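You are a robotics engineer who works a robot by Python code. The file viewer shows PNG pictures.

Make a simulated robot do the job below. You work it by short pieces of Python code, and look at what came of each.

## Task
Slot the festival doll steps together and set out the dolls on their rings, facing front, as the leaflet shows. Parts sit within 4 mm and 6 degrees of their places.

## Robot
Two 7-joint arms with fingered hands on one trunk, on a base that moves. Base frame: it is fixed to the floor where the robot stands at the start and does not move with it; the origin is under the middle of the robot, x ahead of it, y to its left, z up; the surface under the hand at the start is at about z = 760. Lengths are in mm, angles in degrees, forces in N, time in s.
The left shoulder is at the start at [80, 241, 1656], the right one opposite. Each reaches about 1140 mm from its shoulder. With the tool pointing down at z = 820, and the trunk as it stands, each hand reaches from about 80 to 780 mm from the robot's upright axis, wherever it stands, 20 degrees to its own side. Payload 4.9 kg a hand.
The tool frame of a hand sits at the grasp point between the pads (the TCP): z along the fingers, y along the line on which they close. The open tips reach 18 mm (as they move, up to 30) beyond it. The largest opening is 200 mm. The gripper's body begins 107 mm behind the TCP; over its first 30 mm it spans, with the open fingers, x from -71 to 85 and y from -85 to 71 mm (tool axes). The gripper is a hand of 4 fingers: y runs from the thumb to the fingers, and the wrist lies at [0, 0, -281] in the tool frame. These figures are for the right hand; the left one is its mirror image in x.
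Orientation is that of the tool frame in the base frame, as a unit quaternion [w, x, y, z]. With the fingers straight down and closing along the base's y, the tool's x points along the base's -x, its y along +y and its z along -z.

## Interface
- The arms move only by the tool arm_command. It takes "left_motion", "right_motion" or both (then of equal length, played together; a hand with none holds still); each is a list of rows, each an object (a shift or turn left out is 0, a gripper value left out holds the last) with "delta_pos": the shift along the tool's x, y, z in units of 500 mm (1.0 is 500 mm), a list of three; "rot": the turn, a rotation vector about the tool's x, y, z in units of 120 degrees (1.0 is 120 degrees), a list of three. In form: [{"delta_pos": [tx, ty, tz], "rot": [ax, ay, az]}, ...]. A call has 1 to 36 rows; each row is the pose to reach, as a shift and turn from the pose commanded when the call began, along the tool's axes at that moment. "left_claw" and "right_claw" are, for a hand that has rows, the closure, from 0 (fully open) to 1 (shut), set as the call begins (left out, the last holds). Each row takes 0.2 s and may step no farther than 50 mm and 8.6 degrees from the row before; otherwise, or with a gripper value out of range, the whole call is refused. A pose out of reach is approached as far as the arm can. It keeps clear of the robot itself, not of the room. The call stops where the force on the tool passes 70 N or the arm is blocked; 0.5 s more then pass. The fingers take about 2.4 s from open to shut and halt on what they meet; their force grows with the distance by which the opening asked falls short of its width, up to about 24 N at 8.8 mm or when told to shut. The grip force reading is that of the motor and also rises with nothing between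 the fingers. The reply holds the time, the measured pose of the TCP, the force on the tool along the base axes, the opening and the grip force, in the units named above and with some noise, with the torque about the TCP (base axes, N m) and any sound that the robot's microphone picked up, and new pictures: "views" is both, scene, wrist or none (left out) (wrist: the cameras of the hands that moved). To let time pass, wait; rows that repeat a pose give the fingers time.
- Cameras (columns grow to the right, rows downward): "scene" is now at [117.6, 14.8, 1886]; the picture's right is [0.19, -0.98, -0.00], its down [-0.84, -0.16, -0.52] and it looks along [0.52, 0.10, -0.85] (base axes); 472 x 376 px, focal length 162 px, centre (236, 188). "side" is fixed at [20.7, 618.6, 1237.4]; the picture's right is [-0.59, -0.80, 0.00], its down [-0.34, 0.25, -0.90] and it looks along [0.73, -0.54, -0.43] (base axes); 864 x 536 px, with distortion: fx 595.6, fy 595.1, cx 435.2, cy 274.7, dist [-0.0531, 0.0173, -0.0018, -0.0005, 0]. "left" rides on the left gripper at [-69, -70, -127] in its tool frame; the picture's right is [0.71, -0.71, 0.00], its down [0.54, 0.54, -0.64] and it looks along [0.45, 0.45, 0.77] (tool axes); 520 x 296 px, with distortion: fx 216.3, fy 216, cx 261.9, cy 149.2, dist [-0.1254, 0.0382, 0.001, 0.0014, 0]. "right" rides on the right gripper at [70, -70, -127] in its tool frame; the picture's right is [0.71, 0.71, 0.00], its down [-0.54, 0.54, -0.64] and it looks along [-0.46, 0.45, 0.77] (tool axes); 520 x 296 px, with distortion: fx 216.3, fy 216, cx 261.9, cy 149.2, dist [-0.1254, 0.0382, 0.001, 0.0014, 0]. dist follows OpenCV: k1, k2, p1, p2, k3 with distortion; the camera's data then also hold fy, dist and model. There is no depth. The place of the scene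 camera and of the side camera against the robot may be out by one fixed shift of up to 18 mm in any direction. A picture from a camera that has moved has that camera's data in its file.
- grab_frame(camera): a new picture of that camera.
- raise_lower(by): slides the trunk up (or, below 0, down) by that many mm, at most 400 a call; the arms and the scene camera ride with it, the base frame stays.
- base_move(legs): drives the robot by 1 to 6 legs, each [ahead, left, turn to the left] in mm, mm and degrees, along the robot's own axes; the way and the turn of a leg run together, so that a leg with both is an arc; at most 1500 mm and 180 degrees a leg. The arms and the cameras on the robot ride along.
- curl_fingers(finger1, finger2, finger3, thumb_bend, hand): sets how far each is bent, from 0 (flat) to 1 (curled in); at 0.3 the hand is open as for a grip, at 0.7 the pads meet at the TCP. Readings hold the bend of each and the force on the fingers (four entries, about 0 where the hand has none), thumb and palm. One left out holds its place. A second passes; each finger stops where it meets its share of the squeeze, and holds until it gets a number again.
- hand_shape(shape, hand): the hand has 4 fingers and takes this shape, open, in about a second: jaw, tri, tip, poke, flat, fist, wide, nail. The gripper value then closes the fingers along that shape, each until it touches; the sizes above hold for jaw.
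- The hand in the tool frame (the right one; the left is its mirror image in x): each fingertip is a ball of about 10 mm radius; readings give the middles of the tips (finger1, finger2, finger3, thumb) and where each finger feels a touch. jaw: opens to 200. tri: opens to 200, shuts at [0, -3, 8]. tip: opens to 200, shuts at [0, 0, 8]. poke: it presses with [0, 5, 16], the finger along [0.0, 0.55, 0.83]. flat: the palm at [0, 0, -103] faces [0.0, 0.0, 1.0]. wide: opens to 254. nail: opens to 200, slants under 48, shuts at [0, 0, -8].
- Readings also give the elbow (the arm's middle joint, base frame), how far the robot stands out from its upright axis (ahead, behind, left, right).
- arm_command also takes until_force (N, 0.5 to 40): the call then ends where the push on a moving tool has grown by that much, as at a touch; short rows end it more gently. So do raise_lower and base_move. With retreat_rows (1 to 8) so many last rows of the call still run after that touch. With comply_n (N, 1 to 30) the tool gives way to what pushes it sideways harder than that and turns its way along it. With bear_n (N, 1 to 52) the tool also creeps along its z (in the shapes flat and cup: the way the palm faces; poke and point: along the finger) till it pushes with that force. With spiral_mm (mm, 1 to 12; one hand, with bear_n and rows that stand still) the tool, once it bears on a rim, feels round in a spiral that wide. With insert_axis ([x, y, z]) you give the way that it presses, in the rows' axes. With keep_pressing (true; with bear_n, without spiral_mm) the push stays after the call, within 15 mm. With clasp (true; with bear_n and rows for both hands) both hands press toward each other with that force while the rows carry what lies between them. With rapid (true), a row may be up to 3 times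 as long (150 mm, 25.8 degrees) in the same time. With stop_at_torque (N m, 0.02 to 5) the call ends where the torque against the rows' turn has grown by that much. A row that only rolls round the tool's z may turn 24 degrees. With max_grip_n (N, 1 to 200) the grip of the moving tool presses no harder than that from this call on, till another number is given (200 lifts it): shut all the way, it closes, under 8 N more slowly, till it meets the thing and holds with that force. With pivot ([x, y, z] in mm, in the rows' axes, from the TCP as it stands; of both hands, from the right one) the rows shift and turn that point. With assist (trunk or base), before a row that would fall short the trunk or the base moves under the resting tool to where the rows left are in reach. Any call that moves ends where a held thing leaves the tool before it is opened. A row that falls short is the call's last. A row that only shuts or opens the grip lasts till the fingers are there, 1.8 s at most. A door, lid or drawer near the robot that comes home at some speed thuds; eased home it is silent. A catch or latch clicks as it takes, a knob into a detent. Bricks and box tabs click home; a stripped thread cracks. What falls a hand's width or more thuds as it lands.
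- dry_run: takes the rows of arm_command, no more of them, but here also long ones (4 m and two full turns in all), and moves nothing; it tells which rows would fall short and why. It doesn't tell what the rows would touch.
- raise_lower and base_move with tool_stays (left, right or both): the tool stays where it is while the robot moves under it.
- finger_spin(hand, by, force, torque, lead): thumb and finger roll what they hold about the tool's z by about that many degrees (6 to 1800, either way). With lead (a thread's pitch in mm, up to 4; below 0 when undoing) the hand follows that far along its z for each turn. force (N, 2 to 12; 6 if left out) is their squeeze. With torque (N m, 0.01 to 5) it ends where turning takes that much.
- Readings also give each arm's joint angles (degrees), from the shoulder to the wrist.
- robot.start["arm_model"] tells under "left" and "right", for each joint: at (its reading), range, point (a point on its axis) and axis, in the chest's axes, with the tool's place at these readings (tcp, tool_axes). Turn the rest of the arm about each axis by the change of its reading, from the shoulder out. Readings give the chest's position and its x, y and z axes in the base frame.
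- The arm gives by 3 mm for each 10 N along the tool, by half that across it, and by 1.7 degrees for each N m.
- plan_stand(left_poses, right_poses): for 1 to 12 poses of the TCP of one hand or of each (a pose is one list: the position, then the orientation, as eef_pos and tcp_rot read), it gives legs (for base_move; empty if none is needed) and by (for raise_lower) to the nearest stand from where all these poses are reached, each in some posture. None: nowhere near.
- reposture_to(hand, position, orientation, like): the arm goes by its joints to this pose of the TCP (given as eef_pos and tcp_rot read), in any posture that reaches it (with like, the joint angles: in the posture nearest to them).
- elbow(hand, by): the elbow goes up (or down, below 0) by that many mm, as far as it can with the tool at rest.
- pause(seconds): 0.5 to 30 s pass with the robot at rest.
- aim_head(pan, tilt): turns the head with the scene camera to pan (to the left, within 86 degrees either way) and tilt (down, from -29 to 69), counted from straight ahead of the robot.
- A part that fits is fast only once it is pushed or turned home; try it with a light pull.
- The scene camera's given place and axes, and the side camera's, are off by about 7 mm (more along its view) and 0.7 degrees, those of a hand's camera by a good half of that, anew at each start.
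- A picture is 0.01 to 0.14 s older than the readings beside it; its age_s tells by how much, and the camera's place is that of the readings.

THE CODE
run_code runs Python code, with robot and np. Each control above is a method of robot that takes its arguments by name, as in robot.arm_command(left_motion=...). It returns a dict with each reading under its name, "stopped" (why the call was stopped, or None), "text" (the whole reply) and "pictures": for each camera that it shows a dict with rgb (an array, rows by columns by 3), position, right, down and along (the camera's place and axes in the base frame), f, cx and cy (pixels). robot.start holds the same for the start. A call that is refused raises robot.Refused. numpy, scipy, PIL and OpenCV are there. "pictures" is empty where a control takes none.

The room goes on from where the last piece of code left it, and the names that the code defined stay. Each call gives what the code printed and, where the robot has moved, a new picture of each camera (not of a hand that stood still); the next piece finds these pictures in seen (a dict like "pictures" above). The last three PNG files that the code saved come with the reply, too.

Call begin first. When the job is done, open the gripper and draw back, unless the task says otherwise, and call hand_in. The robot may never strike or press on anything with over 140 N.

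Request:
begin()

```text
The code runs in /workdir/runs/start0.
time_s: 0.0
left_eef_pos: [653.9, 179.0, 1095.7]
left_tcp_rot: [-0.001, 0.0, 1.0, -0.001]
left_force: [0.2, -0.1, -0.6]
left_ft_torque: [0.01, 0.0, -0.02]
left_gripper_width: 200.0
left_finger_force: 0.0
left_shape: jaw
left_bend: [0.3, 0.3, 0.3, 0.3]
left_finger forces: [0.1, 0.0, 0.1, 0.0, 0.1, 0.0]
left_fingertips: [[-110.3, -0.3, 7.7], [0.0, 109.6, 8.7], [110.2, -0.7, 7.6], [-0.5, -110.6, 8.6]]
left_joint angles: [-10.5, 18.4, 5.4, 96.3, -1.9, -114.5, 94.6]
left_elbow: [258.3, 210.4, 1245.2]
right_eef_pos: [526.8, -259.9, 1004.7]
right_tcp_rot: [-0.002, 0.0, 1.0, 0.0]
right_force: [0.9, 0.1, -0.4]
right_ft_torque: [0.0, -0.03, 0.02]
right_gripper_width: 200.1
right_finger_force: 0.0
right_shape: jaw
right_bend: [0.3, 0.3, 0.3, 0.3]
right_finger forces: [0.0, 0.1, 0.0, 0.0, 0.0, 0.0]
right_fingertips: [[109.8, 0.0, 8.3], [0.3, 108.5, 7.7], [-109.3, -0.1, 8.5], [0.2, -110.0, 7.9]]
right_joint angles: [-11.0, -0.7, 13.2, 107.4, 0.2, -106.5, -92.2]
right_elbow: [115.3, -243.0, 1206.8]
trunk travel left (down, up): [-674.0, 166.0]
robot x, y, heading: [-0.5, -2.9, -0.1]
stands out: [775.0, 300.0, 332.0, 381.0]
chest position: [5.1, -0.7, 1655.5]
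chest axes: [[1.0, 0.0, -0.0034], [0.0, 1.0, 0.0003], [0.0034, -0.0003, 1.0]]
head pan, tilt: [10.7, 58.2]
at 0 s; pictures: scene, right, left, side
```

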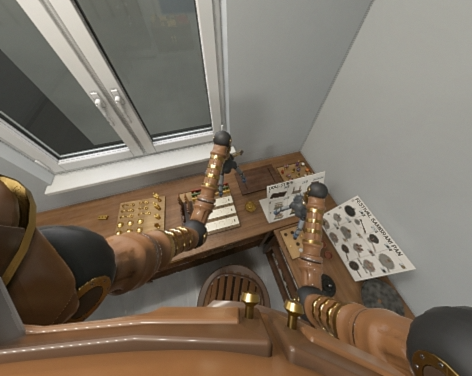

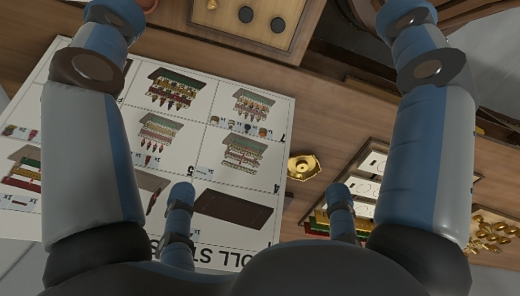

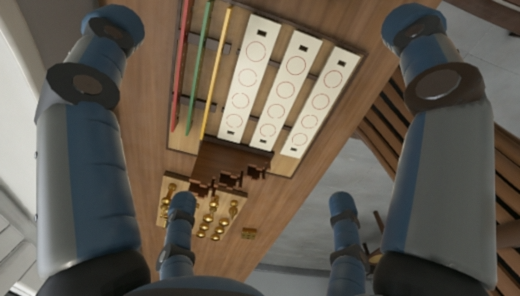

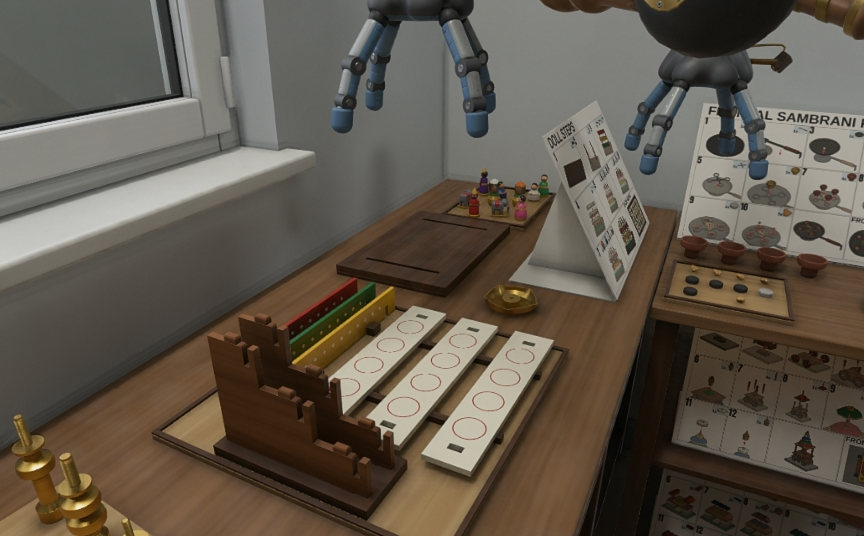

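```python
import numpy as np, cv2
from PIL import Image
print(robot.start.keys())
for k,v in robot.start['pictures'].items():
    print(k,{a:(b if a!='rgb' else b.shape) for a,b in v.items()})
print(robot.start['arm_model'])
def save(name,img,scale=1,crop=None):
    if crop is not None:
        x0,y0,x1,y1=crop; img=img[y0:y1,x0:x1]
    if scale!=1: img=cv2.resize(img,None,fx=scale,fy=scale,interpolation=cv2.INTER_CUBIC)
    Image.fromarray(img).save(name)
P=robot.start['pictures']
save('a.png',P['scene']['rgb'],3)
save('b.png',np.rot90(P['right']['rgb'],2).copy(),3)
save('c.png',P['side']['rgb'],4,(420,80,720,330))
```

```text
dict_keys(['stopped', 'text', 'time_s', 'left_eef_pos', 'left_tcp_rot', 'left_force', 'left_ft_torque', 'left_gripper_width', 'left_finger_force', 'left_shape', 'left_bend', 'left_finger forces', 'left_fingertips', 'left_joint angles', 'left_elbow', 'right_eef_pos', 'right_tcp_rot', 'right_force', 'right_ft_torque', 'right_gripper_width', 'right_finger_force', 'right_shape', 'right_bend', 'right_finger forces', 'right_fingertips', 'right_joint angles', 'right_elbow', 'trunk travel left (down, up)', 'robot x, y, heading', 'stands out', 'chest position', 'chest axes', 'head pan, tilt', 'pictures', 'arm_model'])
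scene {'position': array([ 117.6,   14.8, 1886. ]), 'right': array([ 1.859e-01, -9.826e-01, -9.000e-04]), 'down': array([-0.8365, -0.1578, -0.5248]), 'along': array([ 0.5155,  0.0983, -0.8512]), 'f': 162.0, 'cx': 236.0, 'cy': 188.0, 'age_s': 0.04, 'rgb': (376, 472, 3)}
right {'position': array([ 458.4, -329.7, 1130.7]), 'right': array([-7.072e-01,  7.071e-01,  3.000e-04]), 'down': array([0.5425, 0.5424, 0.6414]), 'along': array([ 0.4534,  0.4538, -0.7672]), 'f': 216.3, 'cx': 261.9, 'cy': 149.2, 'fy': 216.0, 'dist': array([-0.1254,  0.0382,  0.001 ,  0.0014,  0.    ]), 'model': 'radial', 'age_s': 0.041, 'rgb': (296, 520, 3)}
left {'position': array([ 723. ,  107.7, 1221.6]), 'right': array([-7.065e-01, -7.077e-01,  2.000e-04]), 'down': array([-0.5417,  0.5409,  0.6435]), 'along': array([-0.4555,  0.4545, -0.7654]), 'f': 216.3, 'cx': 261.9, 'cy': 149.2, 'fy': 216.0, 'dist': array([-0.1254,  0.0382,  0.001 ,  0.0014,  0.    ]), 'model': 'radial', 'age_s': 0.025, 'rgb': (296, 520, 3)}
side {'position': array([  20.7,  618.6, 1237.4]), 'right': array([-0.5944, -0.8041,  0.    ]), 'down': array([-0.3429,  0.2535, -0.9045]), 'along': array([ 0.7274, -0.5377, -0.4264]), 'f': 595.6, 'cx': 435.2, 'cy': 274.7, 'fy': 595.1, 'dist': array([-0.0531,  0.0173, -0.0018, -0.0005,  0.    ]), 'model': 'radial', 'age_s': 0.06, 'rgb': (536, 864, 3)}
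{'left': {'at': [-10.47, 18.45, 5.4, 96.31, -1.89, -114.53, 94.55], 'range': [[-107.0, 107.0], [-66.0, 124.0], [-147.0, 147.0], [2.0, 147.0], [-164.0, 164.0], [-115.0, 115.0], [-172.0, 172.0]], 'point': [[74.0, 241.4, 110.6], [74.3, 241.4, 0.3], [116.5, 233.6, -126.8], [254.0, 212.3, -410.2], [390.8, 200.1, -392.2], [644.6, 179.8, -274.2], [645.0, 179.8, -344.2]], 'axis': [[-0.0034, 0.0003, 1.0], [-0.1817, -0.9834, -0.0004], [-0.3144, 0.0577, 0.9475], [-0.0931, -0.9952, 0.0298], [-0.9044, 0.072, -0.4205], [-0.0793, -0.9968, -0.0002], [-0.0059, 0.0003, 1.0]], 'slides': [False, False, False, False, False, False, False], 'tcp': [646.3, 179.8, -554.9], 'tool_axes': [[-1.0, -0.0001, -0.0059], [-0.0001, 1.0, -0.0003], [0.0059, -0.0003, -1.0]]}, 'right': {'at': [-11.01, -0.74, 13.25, 107.37, 0.18, -106.52, -92.19], 'range': [[-107.0, 107.0], [-66.0, 124.0], [-147.0, 147.0], [2.0, 147.0], [-164.0, 164.0], [-115.0, 115.0], [-172.0, 172.0]], 'point': [[74.0, -240.5, 110.8], [74.3, -240.5, 0.5], [73.1, -240.9, -133.7], [111.6, -243.3, -447.1], [249.9, -248.7, -448.4], [518.4, -259.0, -367.1], [518.8, -259.0, -437.1]], 'axis': [[0.0034, -0.0003, -1.0], [0.191, -0.9816, 0.0009], [-0.0092, -0.0027, -1.0], [-0.0391, -0.9992, 0.0031], [0.9564, -0.0365, 0.2898], [-0.0382, -0.9993, 0.0002], [0.0058, -0.0004, -1.0]], 'slides': [False, False, False, False, False, False, False], 'tcp': [520.0, -259.1, -647.8], 'tool_axes': [[-1.0, -0.0001, -0.0058], [-0.0001, 1.0, -0.0004], [0.0058, -0.0004, -1.0]]}}
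at 0 s; pictures: a.png, b.png, c.png
```

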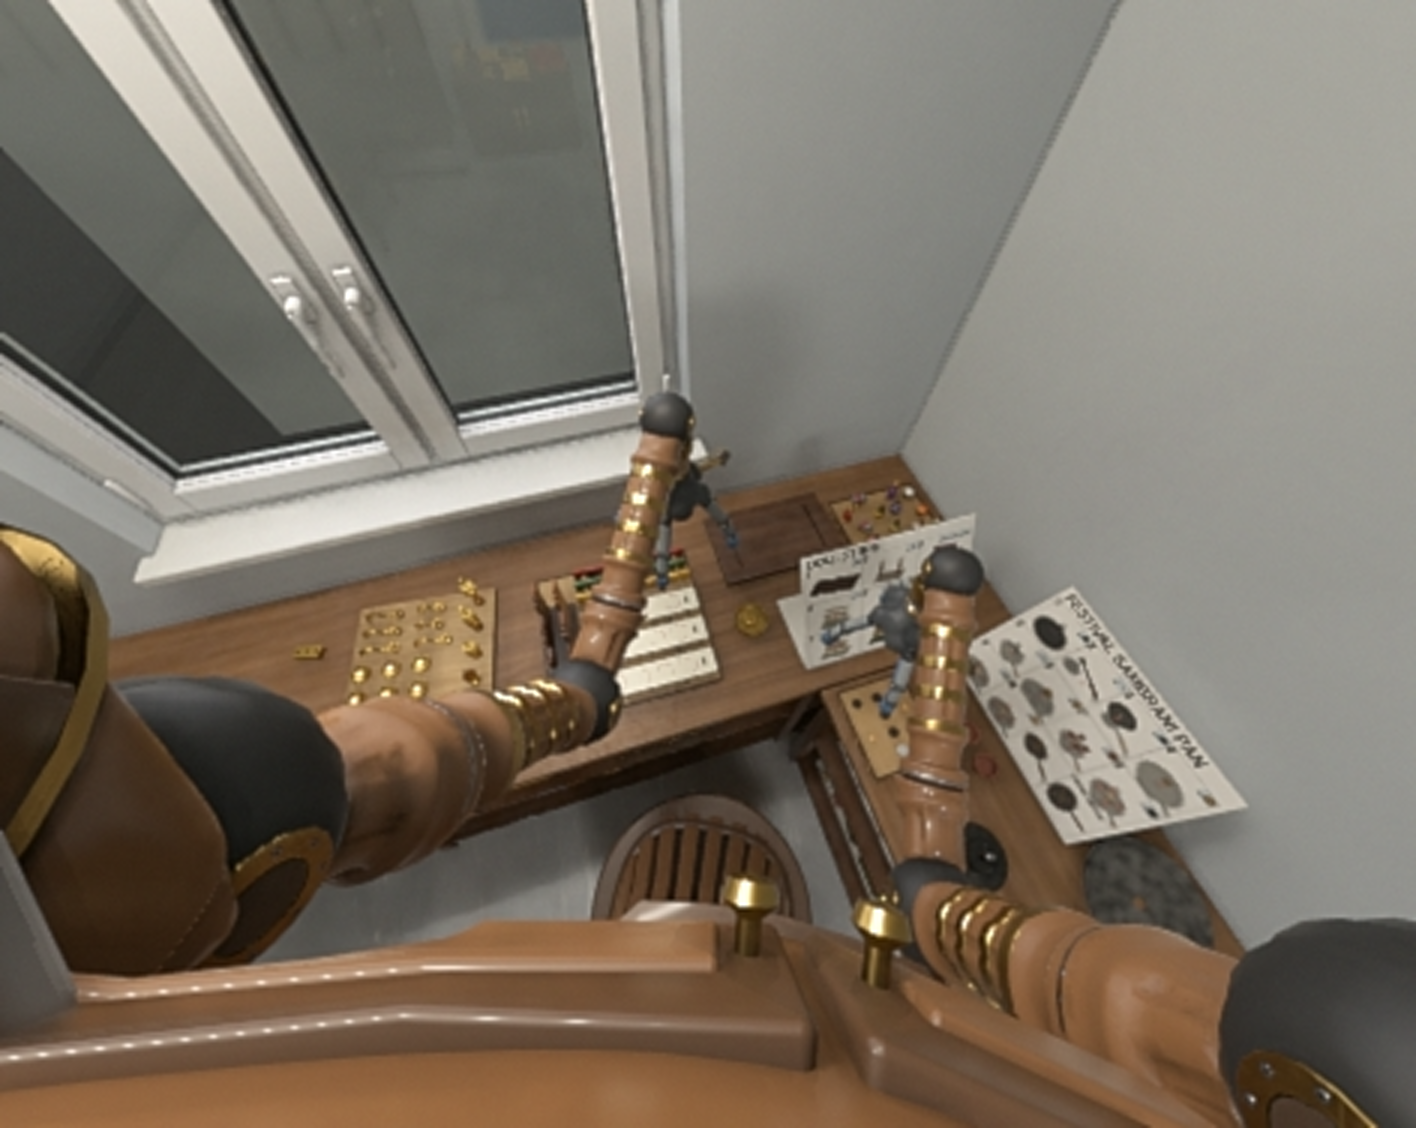

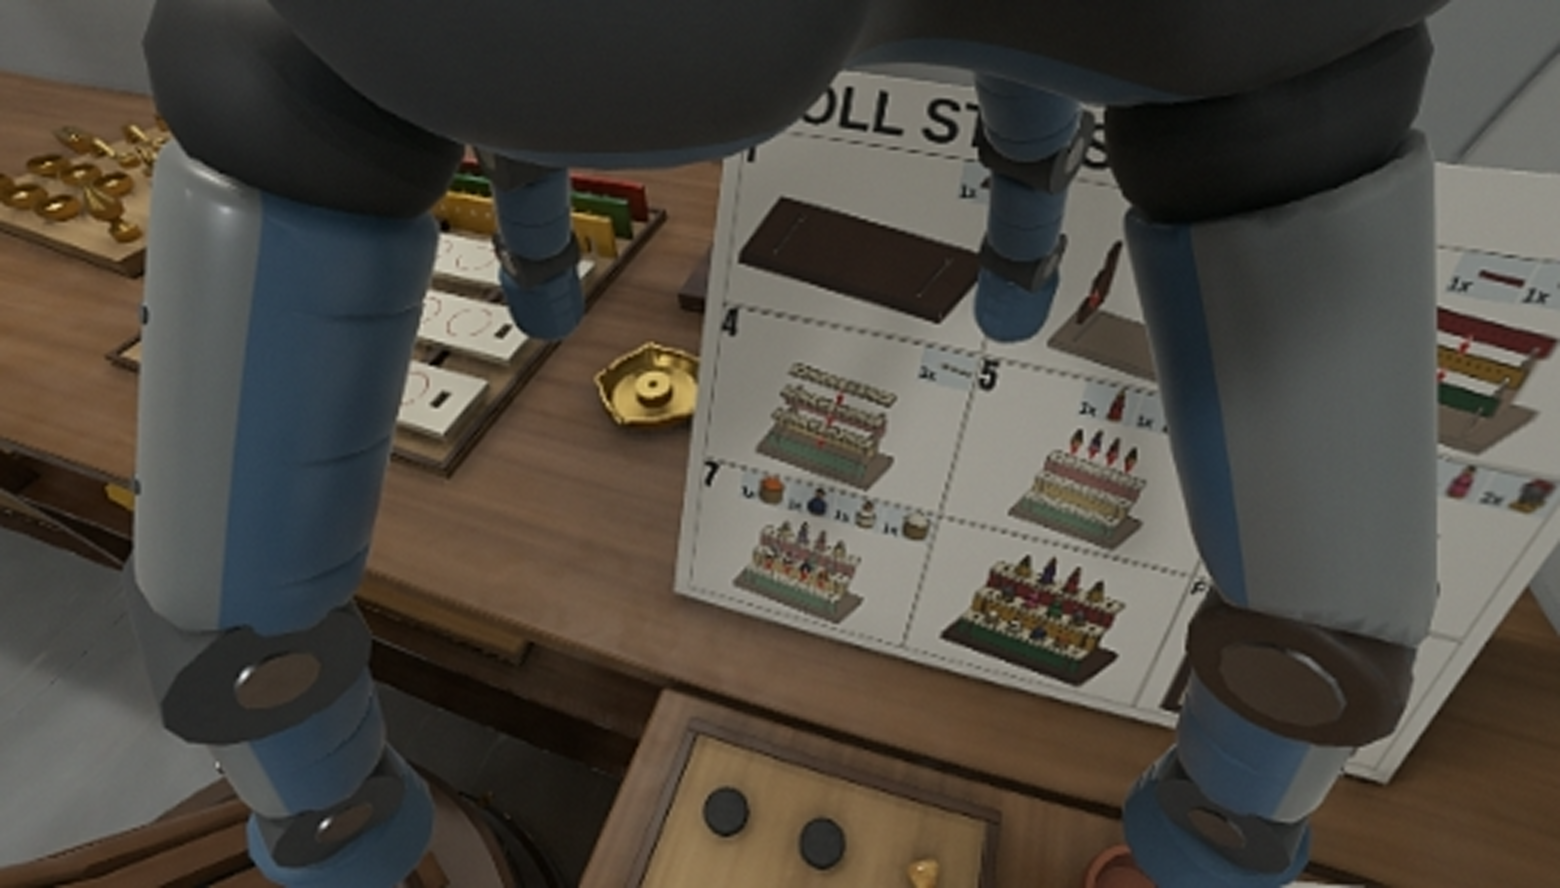

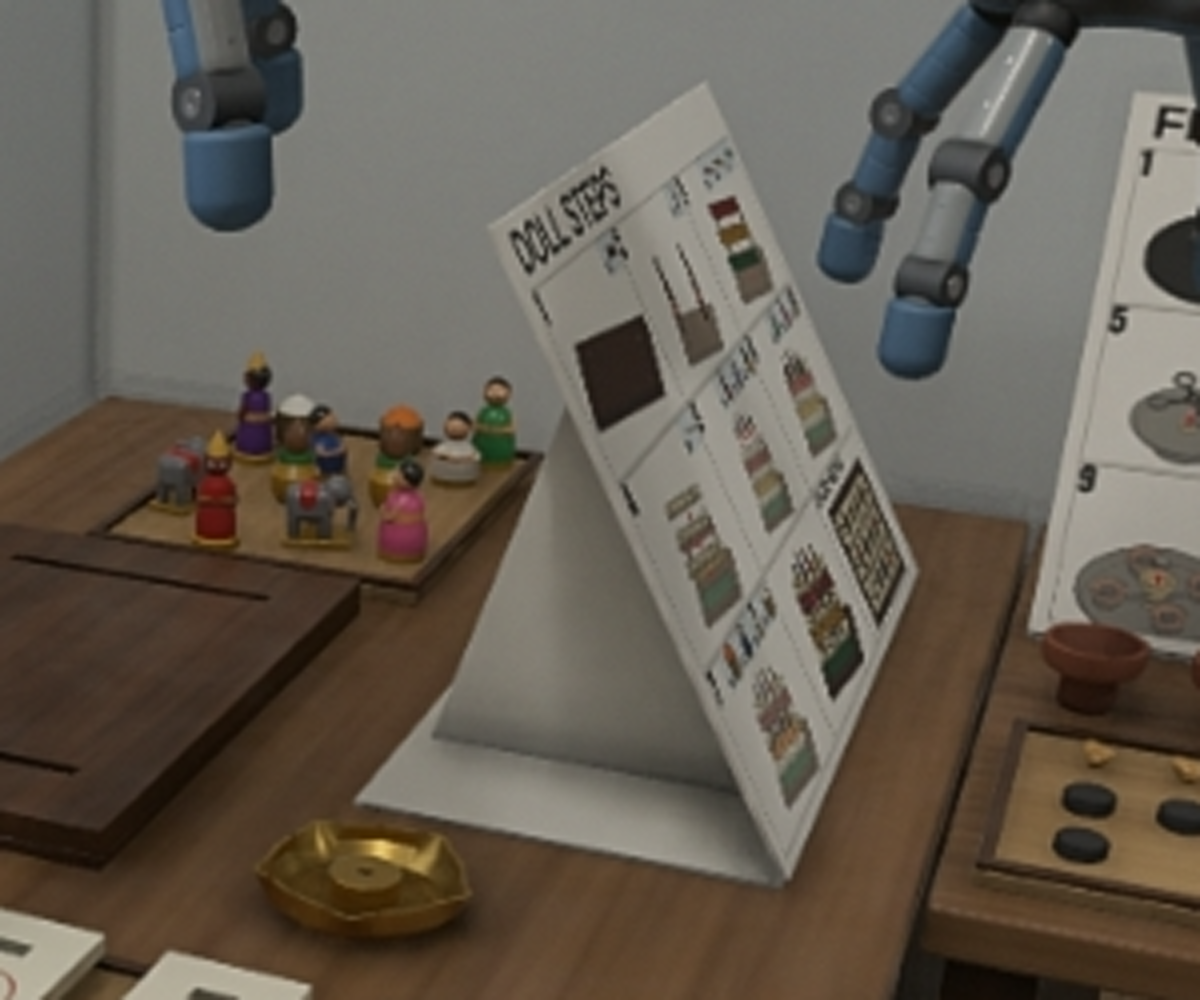

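```python
lib = r'''
import numpy as np, cv2, time, pickle
from PIL import Image
from scipy.spatial.transform import Rotation as Rot, Slerp
np.set_printoptions(precision=2,suppress=True,linewidth=160)
def A(*x): return np.array(x[0] if len(x)==1 else x,float)
def unit(v): v=A(v); return v/np.linalg.norm(v)
def q2R(q): return Rot.from_quat([q[1],q[2],q[3],q[0]]).as_matrix()
def R2q(R):
    q=Rot.from_matrix(R).as_quat(); return [float(q[3]),float(q[0]),float(q[1]),float(q[2])]
def rot(axis,deg):
    if isinstance(axis,str): axis={'x':[1,0,0],'y':[0,1,0],'z':[0,0,1]}[axis]
    return Rot.from_rotvec(unit(axis)*np.radians(deg)).as_matrix()
RD=np.array([[-1,0,0],[0,1,0],[0,0,-1.]])
def down(yaw=0): return rot('z',yaw)@RD
def camK(c):
    K=np.array([[c['f'],0,c['cx']],[0,c.get('fy',c['f']),c['cy']],[0,0,1.]])
    d=np.array(c.get('dist',np.zeros(5)),float)
    return K,d
def camR(c):
    M=np.array([c['right'],c['down'],c['along']],float).T
    U,S,Vt=np.linalg.svd(M); return U@Vt
def ray(c,u,v):
    K,d=camK(c)
    p=cv2.undistortPointsIter(np.array([[[u,v]]],float),K,d,None,None,(3,50,1e-9))[0,0]
    return unit(camR(c)@A(p[0],p[1],1))
def proj(c,P):
    P=np.array(P,float); sh=P.shape; P=P.reshape(-1,3)
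    K,d=camK(c); X=(P-c['position'])@camR(c)
    z=np.where(X[:,2]>1e-6,X[:,2],np.nan)
    x=X[:,0]/z; y=X[:,1]/z; r2=x*x+y*y
    f=1+d[0]*r2+d[1]*r2*r2+d[4]*r2**3
    xd=x*f+2*d[2]*x*y+d[3]*(r2+2*x*x); yd=y*f+d[2]*(r2+2*y*y)+2*d[3]*x*y
    return np.stack([K[0,0]*xd+K[0,2],K[1,1]*yd+K[1,2]],-1).reshape(sh[:-1]+(2,))
def hit(c,u,v,z=760):
    r=ray(c,u,v); return c['position']+r*(z-c['position'][2])/r[2]
def hitp(c,u,v,p0,n):
    r=ray(c,u,v); n=A(n); return c['position']+r*((A(p0)-c['position'])@n)/(r@n)
def tri(obs):
    M=np.zeros((3,3)); b=np.zeros(3)
    for c,u,v in obs:
        r=ray(c,u,v); Q=np.eye(3)-np.outer(r,r); M+=Q; b+=Q@c['position']
    p=np.linalg.solve(M,b)
    return p,[np.round(proj(c,p)-A(u,v),1).tolist() for c,u,v in obs]
def save(name,img,scale=1,crop=None,gain=1):
    if isinstance(img,dict): img=img['rgb']
    if crop is not None:
        x0,y0,x1,y1=crop; img=img[y0:y1,x0:x1]
    if gain!=1: img=np.clip(img.astype(float)*gain,0,255).astype(np.uint8)
    if scale!=1: img=cv2.resize(img,None,fx=scale,fy=scale,interpolation=cv2.INTER_CUBIC)
    Image.fromarray(img).save(name)
def rect(c,o,ex,ey,w,h,ppm):
    # picture of a plane: origin o, ex to the right, ey downward, w x h mm
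    U,V=np.meshgrid(np.arange(int(w*ppm))/ppm,np.arange(int(h*ppm))/ppm)
    P=A(o)+U[...,None]*A(ex)+V[...,None]*A(ey)
    uv=np.nan_to_num(proj(c,P),nan=-10).astype(np.float32)
    return cv2.remap(c['rgb'],uv[...,0],uv[...,1],cv2.INTER_CUBIC)
'''
open('lib.py','w').write(lib); exec(lib)
S=P['side']; H=P['scene']
for n,uv in dict(leafBL=(617,300),leafBR=(649,222),baseNL=(444,295),baseFL=(336,274),baseNR=(510,232),dish=(511,308),trayNR=(568,352),trayFL=(152,437),dollNL=(523,229),dollNR=(555,196),tableFR=(447,180),tableNR=(677,211)).items():
    print(n,hit(S,*uv,760))
print(tri([(S,543,137),(H,799/3,555/3)]))
print(tri([(S,597,101),(H,975/3,514/3)]))
print(tri([(S,617,300),(H,807/3,668/3),(P['right'],519-677/3,295-592/3)]))
print(tri([(S,315,153),(H,706/3,448/3)]))
print(robot.start['text'])
```

```text
leafBL [ 564.76 -175.25  760.  ]
leafBR [ 769.87 -555.67  760.  ]
baseNL [758.69  53.88 760.  ]
baseFL [948.68 165.35 760.  ]
baseNR [ 915.13 -249.04  760.  ]
dish [653.45  -7.71 760.  ]
trayNR [502.46  18.32 760.  ]
trayFL [668.43 562.82 760.  ]
dollNL [ 911.51 -285.45  760.  ]
dollNR [1037.44 -523.65  760.  ]
tableFR [1322.68 -385.55  760.  ]
tableNR [ 776.28 -679.3   760.  ]
(array([ 680.17,  -72.36, 1038.01]), [[-4.1, -2.3], [0.5, 1.1]])
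(array([ 868.53, -440.17, 1033.28]), [[-0.5, -0.2], [0.1, 0.2]])
(array([ 549.35, -152.2 ,  767.93]), [[-0.7, 3.0], [1.3, 0.6], [1.3, 4.9]])
(array([986.7 , 178.93, 991.46]), [[-5.3, -3.5], [0.8, 1.2]])
time_s: 0.0
left_eef_pos: [653.9, 179.0, 1095.7]
left_tcp_rot: [-0.001, 0.0, 1.0, -0.001]
left_force: [0.2, -0.1, -0.6]
left_ft_torque: [0.01, 0.0, -0.02]
left_gripper_width: 200.0
left_finger_force: 0.0
left_shape: jaw
left_bend: [0.3, 0.3, 0.3, 0.3]
left_finger forces: [0.1, 0.0, 0.1, 0.0, 0.1, 0.0]
left_fingertips: [[-110.3, -0.3, 7.7], [0.0, 109.6, 8.7], [110.2, -0.7, 7.6], [-0.5, -110.6, 8.6]]
left_joint angles: [-10.5, 18.4, 5.4, 96.3, -1.9, -114.5, 94.6]
left_elbow: [258.3, 210.4, 1245.2]
right_eef_pos: [526.8, -259.9, 1004.7]
right_tcp_rot: [-0.002, 0.0, 1.0, 0.0]
right_force: [0.9, 0.1, -0.4]
right_ft_torque: [0.0, -0.03, 0.02]
right_gripper_width: 200.1
right_finger_force: 0.0
right_shape: jaw
right_bend: [0.3, 0.3, 0.3, 0.3]
right_finger forces: [0.0, 0.1, 0.0, 0.0, 0.0, 0.0]
right_fingertips: [[109.8, 0.0, 8.3], [0.3, 108.5, 7.7], [-109.3, -0.1, 8.5], [0.2, -110.0, 7.9]]
right_joint angles: [-11.0, -0.7, 13.2, 107.4, 0.2, -106.5, -92.2]
right_elbow: [115.3, -243.0, 1206.8]
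trunk travel left (down, up): [-674.0, 166.0]
robot x, y, heading: [-0.5, -2.9, -0.1]
stands out: [775.0, 300.0, 332.0, 381.0]
chest position: [5.1, -0.7, 1655.5]
chest axes: [[1.0, 0.0, -0.0034], [0.0, 1.0, 0.0003], [0.0034, -0.0003, 1.0]]
head pan, tilt: [10.7, 58.2]
at 0 s; pictures: none, as the robot has not moved
```

```python
lib2 = r'''
TH=28.0
def T2B(p): return rot('z',TH)@A(p)
def B2T(p): return rot('z',-TH)@A(p)
ST={}
CMD={}
def upd(r):
    for k,v in r.items():
        if k not in('pictures','text'): ST[k]=v
    ST['text']=r.get('text'); return r
def meas(h): return A(ST[h+'_eef_pos']),q2R(ST[h+'_tcp_rot'])
def sync(h): CMD[h]=meas(h)
def ang(R): return np.degrees(np.linalg.norm(Rot.from_matrix(R).as_rotvec()))
def path(p0,R0,p1,R1,step=30,astep=6,nmin=1):
    n=int(max(nmin,np.ceil(np.linalg.norm(p1-p0)/step),np.ceil(ang(R0.T@R1)/astep)))
    rv=Rot.from_matrix(R0.T@R1).as_rotvec()
    return [(p0+(p1-p0)*i/n,R0@Rot.from_rotvec(rv*i/n).as_matrix()) for i in range(1,n+1)]
def rows(h,poses):
    p0,R0=CMD[h]
    return [dict(delta_pos=[float(x) for x in R0.T@(p-p0)/500],rot=[float(x) for x in np.degrees(Rot.from_matrix(R0.T@R).as_rotvec())/120]) for p,R in poses]
def brief(h):
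    p,R=meas(h)
    return f"{h} t={ST['time_s']} T={B2T(p)} F_T={B2T(ST[h+'_force'])} w={ST[h+'_gripper_width']} gf={ST[h+'_finger_force']} J={ST[h+'_joint angles']} elbT={B2T(ST[h+'_elbow'])} stop={ST.get('stopped')}"
def extra(r):
    out=[]
    for l in r['text'].split('\n'):
        k=l.split(':')[0]
        if k.startswith(('left_','right_')) or k in('time_s','trunk travel left (down, up)','robot x, y, heading','stands out','chest position','chest axes','head pan, tilt'): continue
        out.append(l)
    return ' | '.join(out)
def play(h,poses,claw=None,quiet=False,**kw):
    r=None
    for i in range(0,len(poses),36):
        ch=poses[i:i+36]
        a={h+'_motion':rows(h,ch)}
        if claw is not None: a[h+'_claw']=float(claw)
        r=upd(robot.arm_command(**a,**kw))
        CMD[h]=ch[-1]
        p,R=meas(h); e=np.linalg.norm(p-CMD[h][0]); ea=ang(R.T@CMD[h][1])
        ex=extra(r)
        if ex and not quiet: print('  >',ex)
        if r['stopped'] or e>6 or ea>3 or any(k in kw for k in('bear_n','comply_n')):
            if not quiet: print('  resync e',round(e,1),round(ea,1))
            sync(h)
            if r['stopped'] or e>6: break
    return r
def go(h,p=None,R=None,step=30,astep=6,nmin=1,**kw):
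    p0,R0=CMD[h]
    p=p0 if p is None else A(p); R=R0 if R is None else R
    return play(h,path(p0,R0,p,R,step,astep,nmin),**kw)
def dry(h,poses):
    r=robot.dry_run(**{h+'_motion':rows(h,poses)}); return r['text']
def snap(cam):
    return robot.grab_frame(camera=cam)['pictures'][cam]
'''
open('lib2.py','w').write(lib2); exec(lib2)
upd(robot.start); sync('left'); sync('right')
for i in range(5):
    r=upd(robot.pause(seconds=0.5)); print(r['right_eef_pos'],r['right_tcp_rot'],r['left_eef_pos'],r['right_force'],r['robot x, y, heading'],r['chest position'])
for i in range(3):
    r=robot.grab_frame(camera='right'); c=r['pictures']['right']; print(c['position'],c['along']*100)
print(r.keys(), r['text'])
print(B2T(tri([(S,703,103),(H,1072/3,588/3)])[0]))
for n,uv in dict(sambBL=(677,236),sideTabCorner=(652,306),leafBL=(617,300),leafBR=(649,222),baseNL=(444,295),baseFL=(336,274),baseNR=(510,232),dish=(511,308),trayNR=(568,352),trayFL=(152,437),dollNL=(523,229),dollNR=(555,196),tableFR=(447,180),tableNR=(677,211),edge=(578,530)).items():
    print(n,B2T(hit(S,*uv,760)))
print(B2T(hit(H,1247/3,804/3,1040)),B2T(hit(H,1066/3,842/3,760)))
```

```text
[527.2, -259.9, 1003.6] [-0.002, 0.0, 1.0, 0.0] [652.9, 179.3, 1098.2] [-0.1, 0.7, -0.2] [-0.5, -2.9, -0.1] [5.1, -0.6, 1655.5]
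[527.3, -259.8, 1003.6] [-0.002, 0.0, 1.0, 0.0] [652.8, 179.2, 1098.3] [-0.4, 1.2, -0.5] [-0.5, -2.9, -0.1] [5.1, -0.6, 1655.5]
[527.3, -259.8, 1003.6] [-0.002, 0.0, 1.0, 0.0] [652.8, 179.2, 1098.3] [0.1, 0.1, -0.6] [-0.5, -2.9, -0.1] [5.1, -0.6, 1655.5]
[527.3, -259.8, 1003.6] [-0.002, 0.0, 1.0, 0.0] [652.8, 179.2, 1098.3] [0.4, 0.3, -0.1] [-0.5, -2.9, -0.1] [5.1, -0.6, 1655.5]
[527.3, -259.8, 1003.6] [-0.002, 0.0, 1.0, 0.0] [652.8, 179.2, 1098.3] [0.2, 0.0, 0.1] [-0.5, -2.9, -0.1] [5.1, -0.6, 1655.5]
[ 458.6 -330.2 1131. ] [ 45.26  45.4  -76.76]
[ 458.6 -330.2 1131. ] [ 45.26  45.4  -76.76]
[ 458.6 -330.2 1131. ] [ 45.26  45.4  -76.76]
dict_keys(['stopped', 'text', 'taken', 'pictures']) taken
[ 345.98 -877.02 1032.57]
sambBL [ 350.44 -786.34  760.  ]
sideTabCorner [ 357.98 -423.02  760.  ]
leafBL [ 416.37 -419.88  760.  ]
leafBR [ 418.88 -852.06  760.  ]
baseNL [ 695.18 -308.61  760.  ]
baseFL [ 915.26 -299.38  760.  ]
baseNR [ 691.09 -649.52  760.  ]
dish [ 573.34 -313.58  760.  ]
trayNR [ 452.25 -219.71  760.  ]
trayFL [854.42 183.13 760.  ]
dollNL [ 670.8  -679.96  760.  ]
dollNR [ 670.17 -949.4   760.  ]
tableFR [ 986.85 -961.38  760.  ]
tableNR [ 366.5  -964.22  760.  ]
edge [361.21  98.   760.  ]
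[ -63.95 -871.15 1040.  ] [ -67.5  -739.62  760.  ]
at 3 s; pictures: scene, side
```

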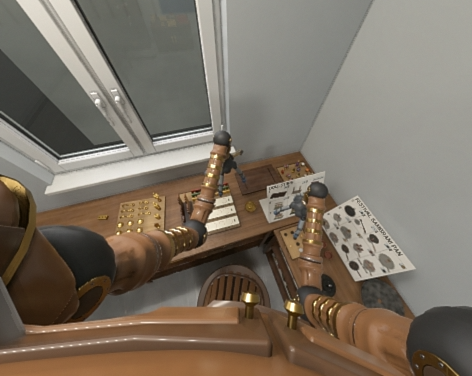

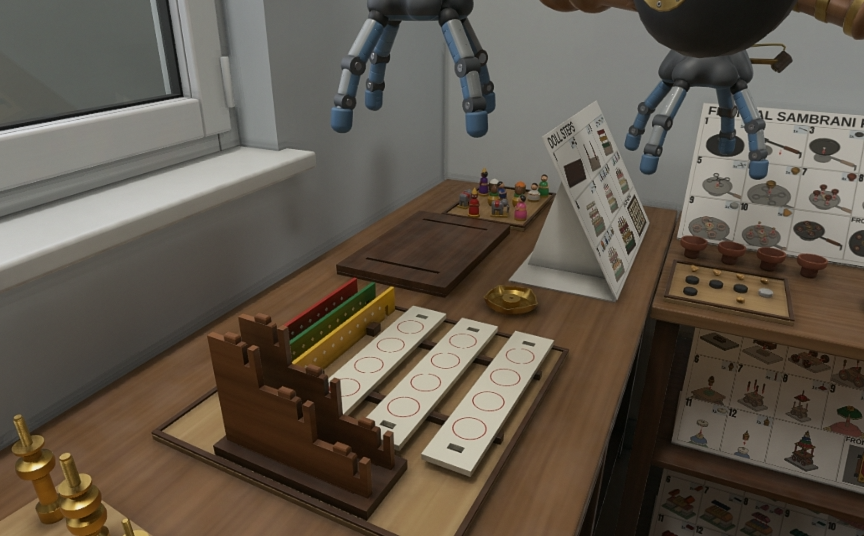

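```python
lib3=r'''
RT=rot('z',TH)
def RTd(yaw=0,tilt=0,roll=0):
    # tool down, yawed in the table frame, then tilted forward (tips toward +X) and to the left (tips toward +Y)
    return RT@rot('x',roll)@rot('y',-tilt)@down(yaw)
def goT(h,p=None,R=None,**kw):
    return go(h,None if p is None else T2B(p),R,**kw)
def dryT(h,p,R):
    return dry(h,path(*CMD[h],T2B(p),R,100,20))
'''
open('lib3.py','w').write(lib3); exec(lib3)
sync('left'); sync('right')
print(dryT('right',(366,-625,961),RTd(-45,21)))
```

```text
every row is in reach
right fingertips at the last pose, as now bent (base frame): [[518.0, -344.0, 927.0], [645.0, -276.0, 983.0], [717.0, -412.0, 983.0], [590.0, -481.0, 927.0]]
at 3 s; pictures: scene, side
```

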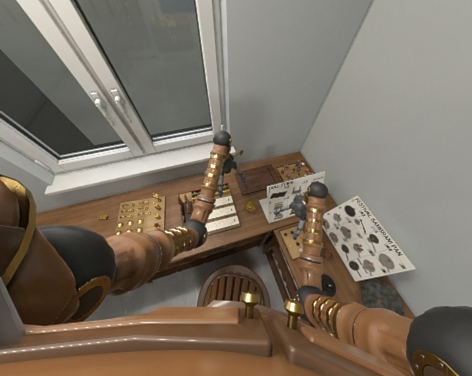

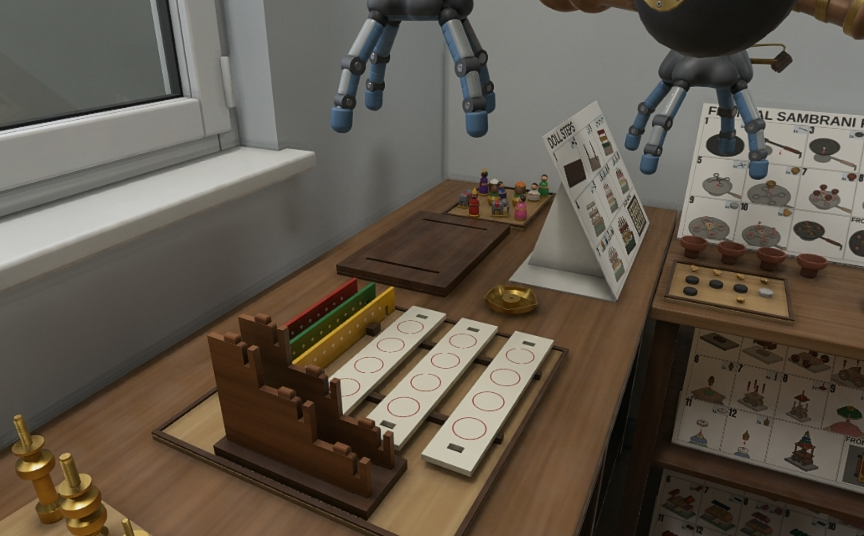

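```python
goT('right',(366,-610,1000),RTd(-45,21)); print(brief('right'))
r=upd(robot.hand_shape(shape='wide',hand='right')); print(r['right_fingertips'],r['right_bend'])
c=snap('right'); PIC={'leaf0':c}
save('a.png',np.rot90(c['rgb'],2).copy(),3,gain=1.3)
```

```text
> right joints allow a turn about the tool's z of: [260.0, -70.0]
right t=4.6 T=[ 364.71 -607.87 1001.  ] F_T=[-0.36 -0.04  0.4 ] w=200.1 gf=0.0 J=[-0.7, 2.0, 22.8, 101.6, 15.1, -89.4, -93.7] elbT=[  -2.06 -285.67 1210.9 ] stop=None
[[135.3, 0.0, -8.7], [0.1, 135.5, -7.4], [-136.4, -0.5, -8.0], [-0.5, -138.6, -11.8]] [0.12, 0.12, 0.12, 0.0]
at 6 s; pictures: scene, right, side, a.png
```

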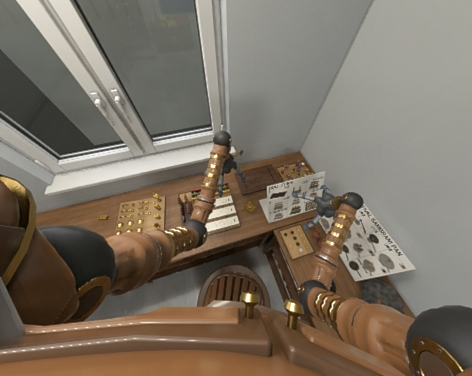

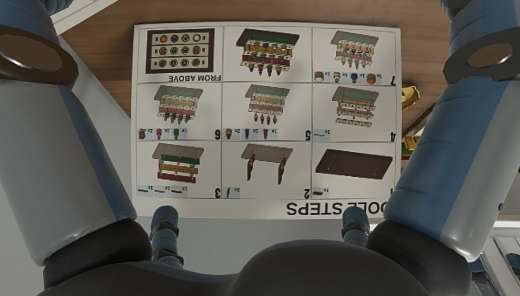

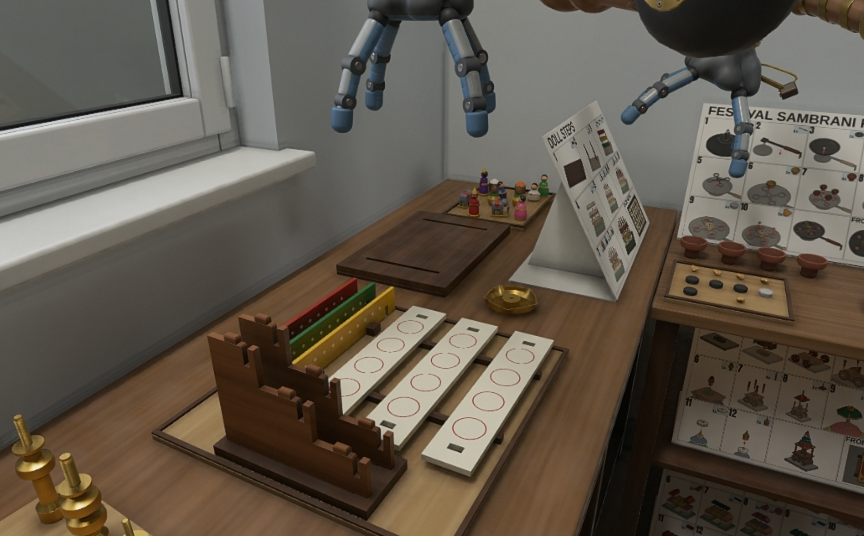

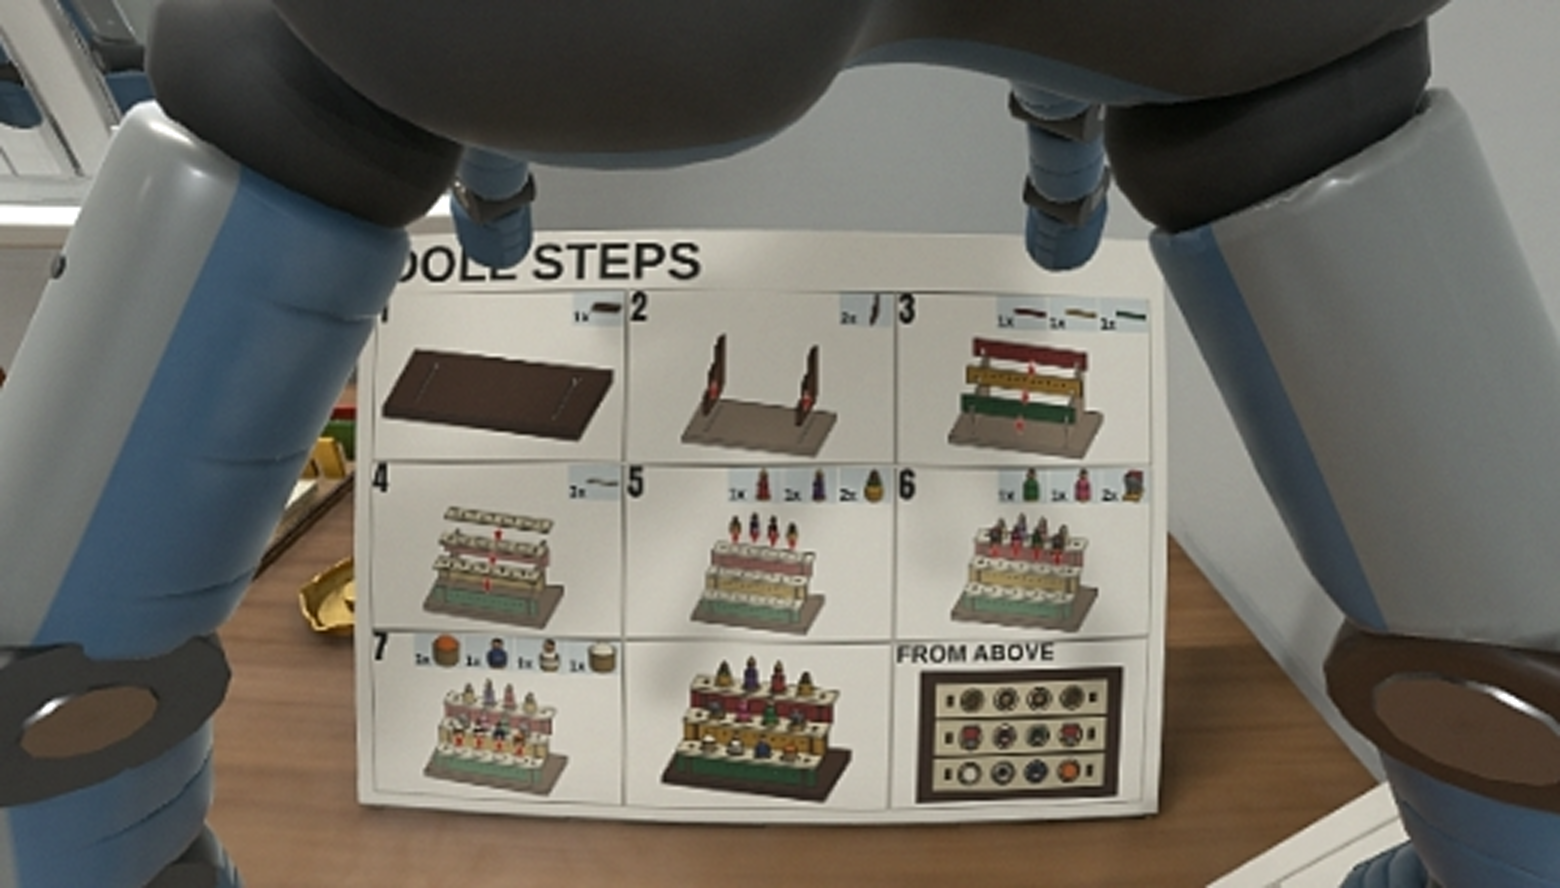

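```python
c0=P['right']; c1=PIC['leaf0']
def r3(x,y): return (519-(x-1)/3,295-(y-1)/3)
pts={'BL':((677,590),(358,803)),'g78':((903,647),(623,804)),'g45_78':((941,519),(623,637)),'g14':((722,305),(372,460)),'g47':((704,460),(372,631)),'g1245':((980,357),(624,463)),'BR':((1385,782),(1158,812))}
Q=[]
for k,(a,b) in pts.items():
    p,e=tri([(c0,*r3(*a)),(c1,*r3(*b))]); print(k,B2T(p),e); Q.append(B2T(p))
Q=np.array(Q); m=Q.mean(0); n=np.linalg.svd(Q-m)[2][2]; n*=np.sign(n[2]); print(m,n,(Q-m)@n)
for k,b in {'TR':(1165,230),'TL':(378,228)}.items(): print(k,B2T(hitp(c1,*r3(*b),T2B(m),T2B(n))))
for uv in [(692,240),(731,246),(771,253),(811,259)]: print(B2T(hit(S,*uv,795)))
```

```text
BL [ 402.85 -399.03  774.82] [[0.2, -0.3], [-0.3, 0.5]]
g78 [ 404.35 -535.77  782.17] [[-0.1, 0.1], [0.1, -0.1]]
g45_78 [ 445.93 -536.71  853.97] [[-0.3, 0.4], [0.3, -0.5]]
g14 [ 497.23 -403.99  920.2 ] [[-0.3, 0.4], [0.3, -0.4]]
g47 [ 451.35 -405.22  846.81] [[-0.2, 0.2], [0.2, -0.3]]
g1245 [ 495.58 -535.42  921.11] [[-0.1, 0.2], [0.1, -0.2]]
BR [ 399.98 -802.13  775.18] [[0.3, -0.3], [-0.1, 0.4]]
[ 442.47 -516.9   839.18] [-0.84  0.01  0.54] [-0.37  0.98  4.9  -1.03 -2.21 -0.46 -1.8 ]
TR [ 558.48 -810.31 1024.68]
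TL [ 562.5  -400.69 1023.34]
[ 317.62 -679.42  795.  ]
[ 244.67 -679.43  795.  ]
[ 172.95 -674.84  795.  ]
[ 104.02 -675.86  795.  ]
at 6 s; pictures: none, as the robot has not moved
```

```python
L0=A(402,-399,775); Ln=unit([-0.844,0,0.536]); Lu=unit([0.536,0,0.844])
tipsW=A([[135.3,0,-8.7],[0,135.5,-7.4],[-136.4,0,-8],[0,-138.6,-11.8]])
def leafpose(y,s,yaw=0,tilt=28,marg=25):
    R=rot('z',yaw)@RTd(-45,tilt); Rt=RT.T@R
    cam=L0+Lu*s; cam[1]=y
    p=cam-Rt@A(70,-70,-127)
    tp=p+tipsW@Rt.T
    d=((tp-L0)@Ln).min()-10
    p=p+Ln*(marg-d)
    return p,R,p+tipsW@Rt.T
LP=[]
for y,s,yaw in [(-635,85,-8),(-632,88,-6),(-600,85,0),(-597,88,0),(-500,85,0),(-497,88,0),(-500,170,0),(-560,175,0),(-630,170,-8),(-627,173,-6)]:
    p,R,tp=leafpose(y,s,yaw)
    assert tp[:,2].min()>845 and tp[:,1].min()>-760,tp
    goT('right',p,R,quiet=True); upd(robot.pause(seconds=0.5)); LP.append(snap('right'))
print(brief('right'))
o=T2B(L0+Lu*300+A(0,5,0))
for i,nm in [(0,'a'),(4,'b'),(8,'c')]:
    save(nm+'.png',rect(LP[i],o,T2B([0,-1,0]),T2B(-Lu),420,310,3.5),gain=1.2)
```

```text
Traceback (most recent call last):
  File "code7", line 15, in <module>
    assert tp[:,2].min()>845 and tp[:,1].min()>-760,tp
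           ^^^^^^^^^^^^^^^^^^^^^^^^^^^^^^^^^^^^^^^^
AssertionError: [[ 312.34 -548.4   874.97]
 [ 480.39 -571.87  963.72]
 [ 453.91 -762.3   964.55]
 [ 281.9  -739.7   876.61]]
at 6 s; pictures: none, as the robot has not moved
```

```python
LP=[]
for y,s,yaw in [(-635,85,-8),(-632,88,-6),(-600,85,0),(-597,88,0),(-500,85,0),(-497,88,0),(-500,170,0),(-560,175,0),(-630,170,-8),(-627,173,-6)]:
    p,R,tp=leafpose(y,s,yaw)
    assert tp[:,2].min()>845 and tp[tp[:,0]<390][:,1].min()>-760,tp
    goT('right',p,R,quiet=True); upd(robot.pause(seconds=0.5)); LP.append(snap('right'))
print(brief('right'))
o=T2B(L0+Lu*300+A(0,5,0))
for i,nm in [(0,'a'),(4,'b'),(8,'c')]:
    save(nm+'.png',rect(LP[i],o,T2B([0,-1,0]),T2B(-Lu),420,310,3.5),gain=1.2)
```

```text
right t=20.7 T=[ 434.67 -642.02  987.8 ] F_T=[-0.09  0.05 -0.1 ] w=253.3 gf=0.1 J=[1.4, 7.1, 20.4, 92.0, 16.9, -78.1, -89.3] elbT=[  31.02 -309.94 1217.  ] stop=None
at 21 s; pictures: scene, right, side, a.png, b.png, c.png
```

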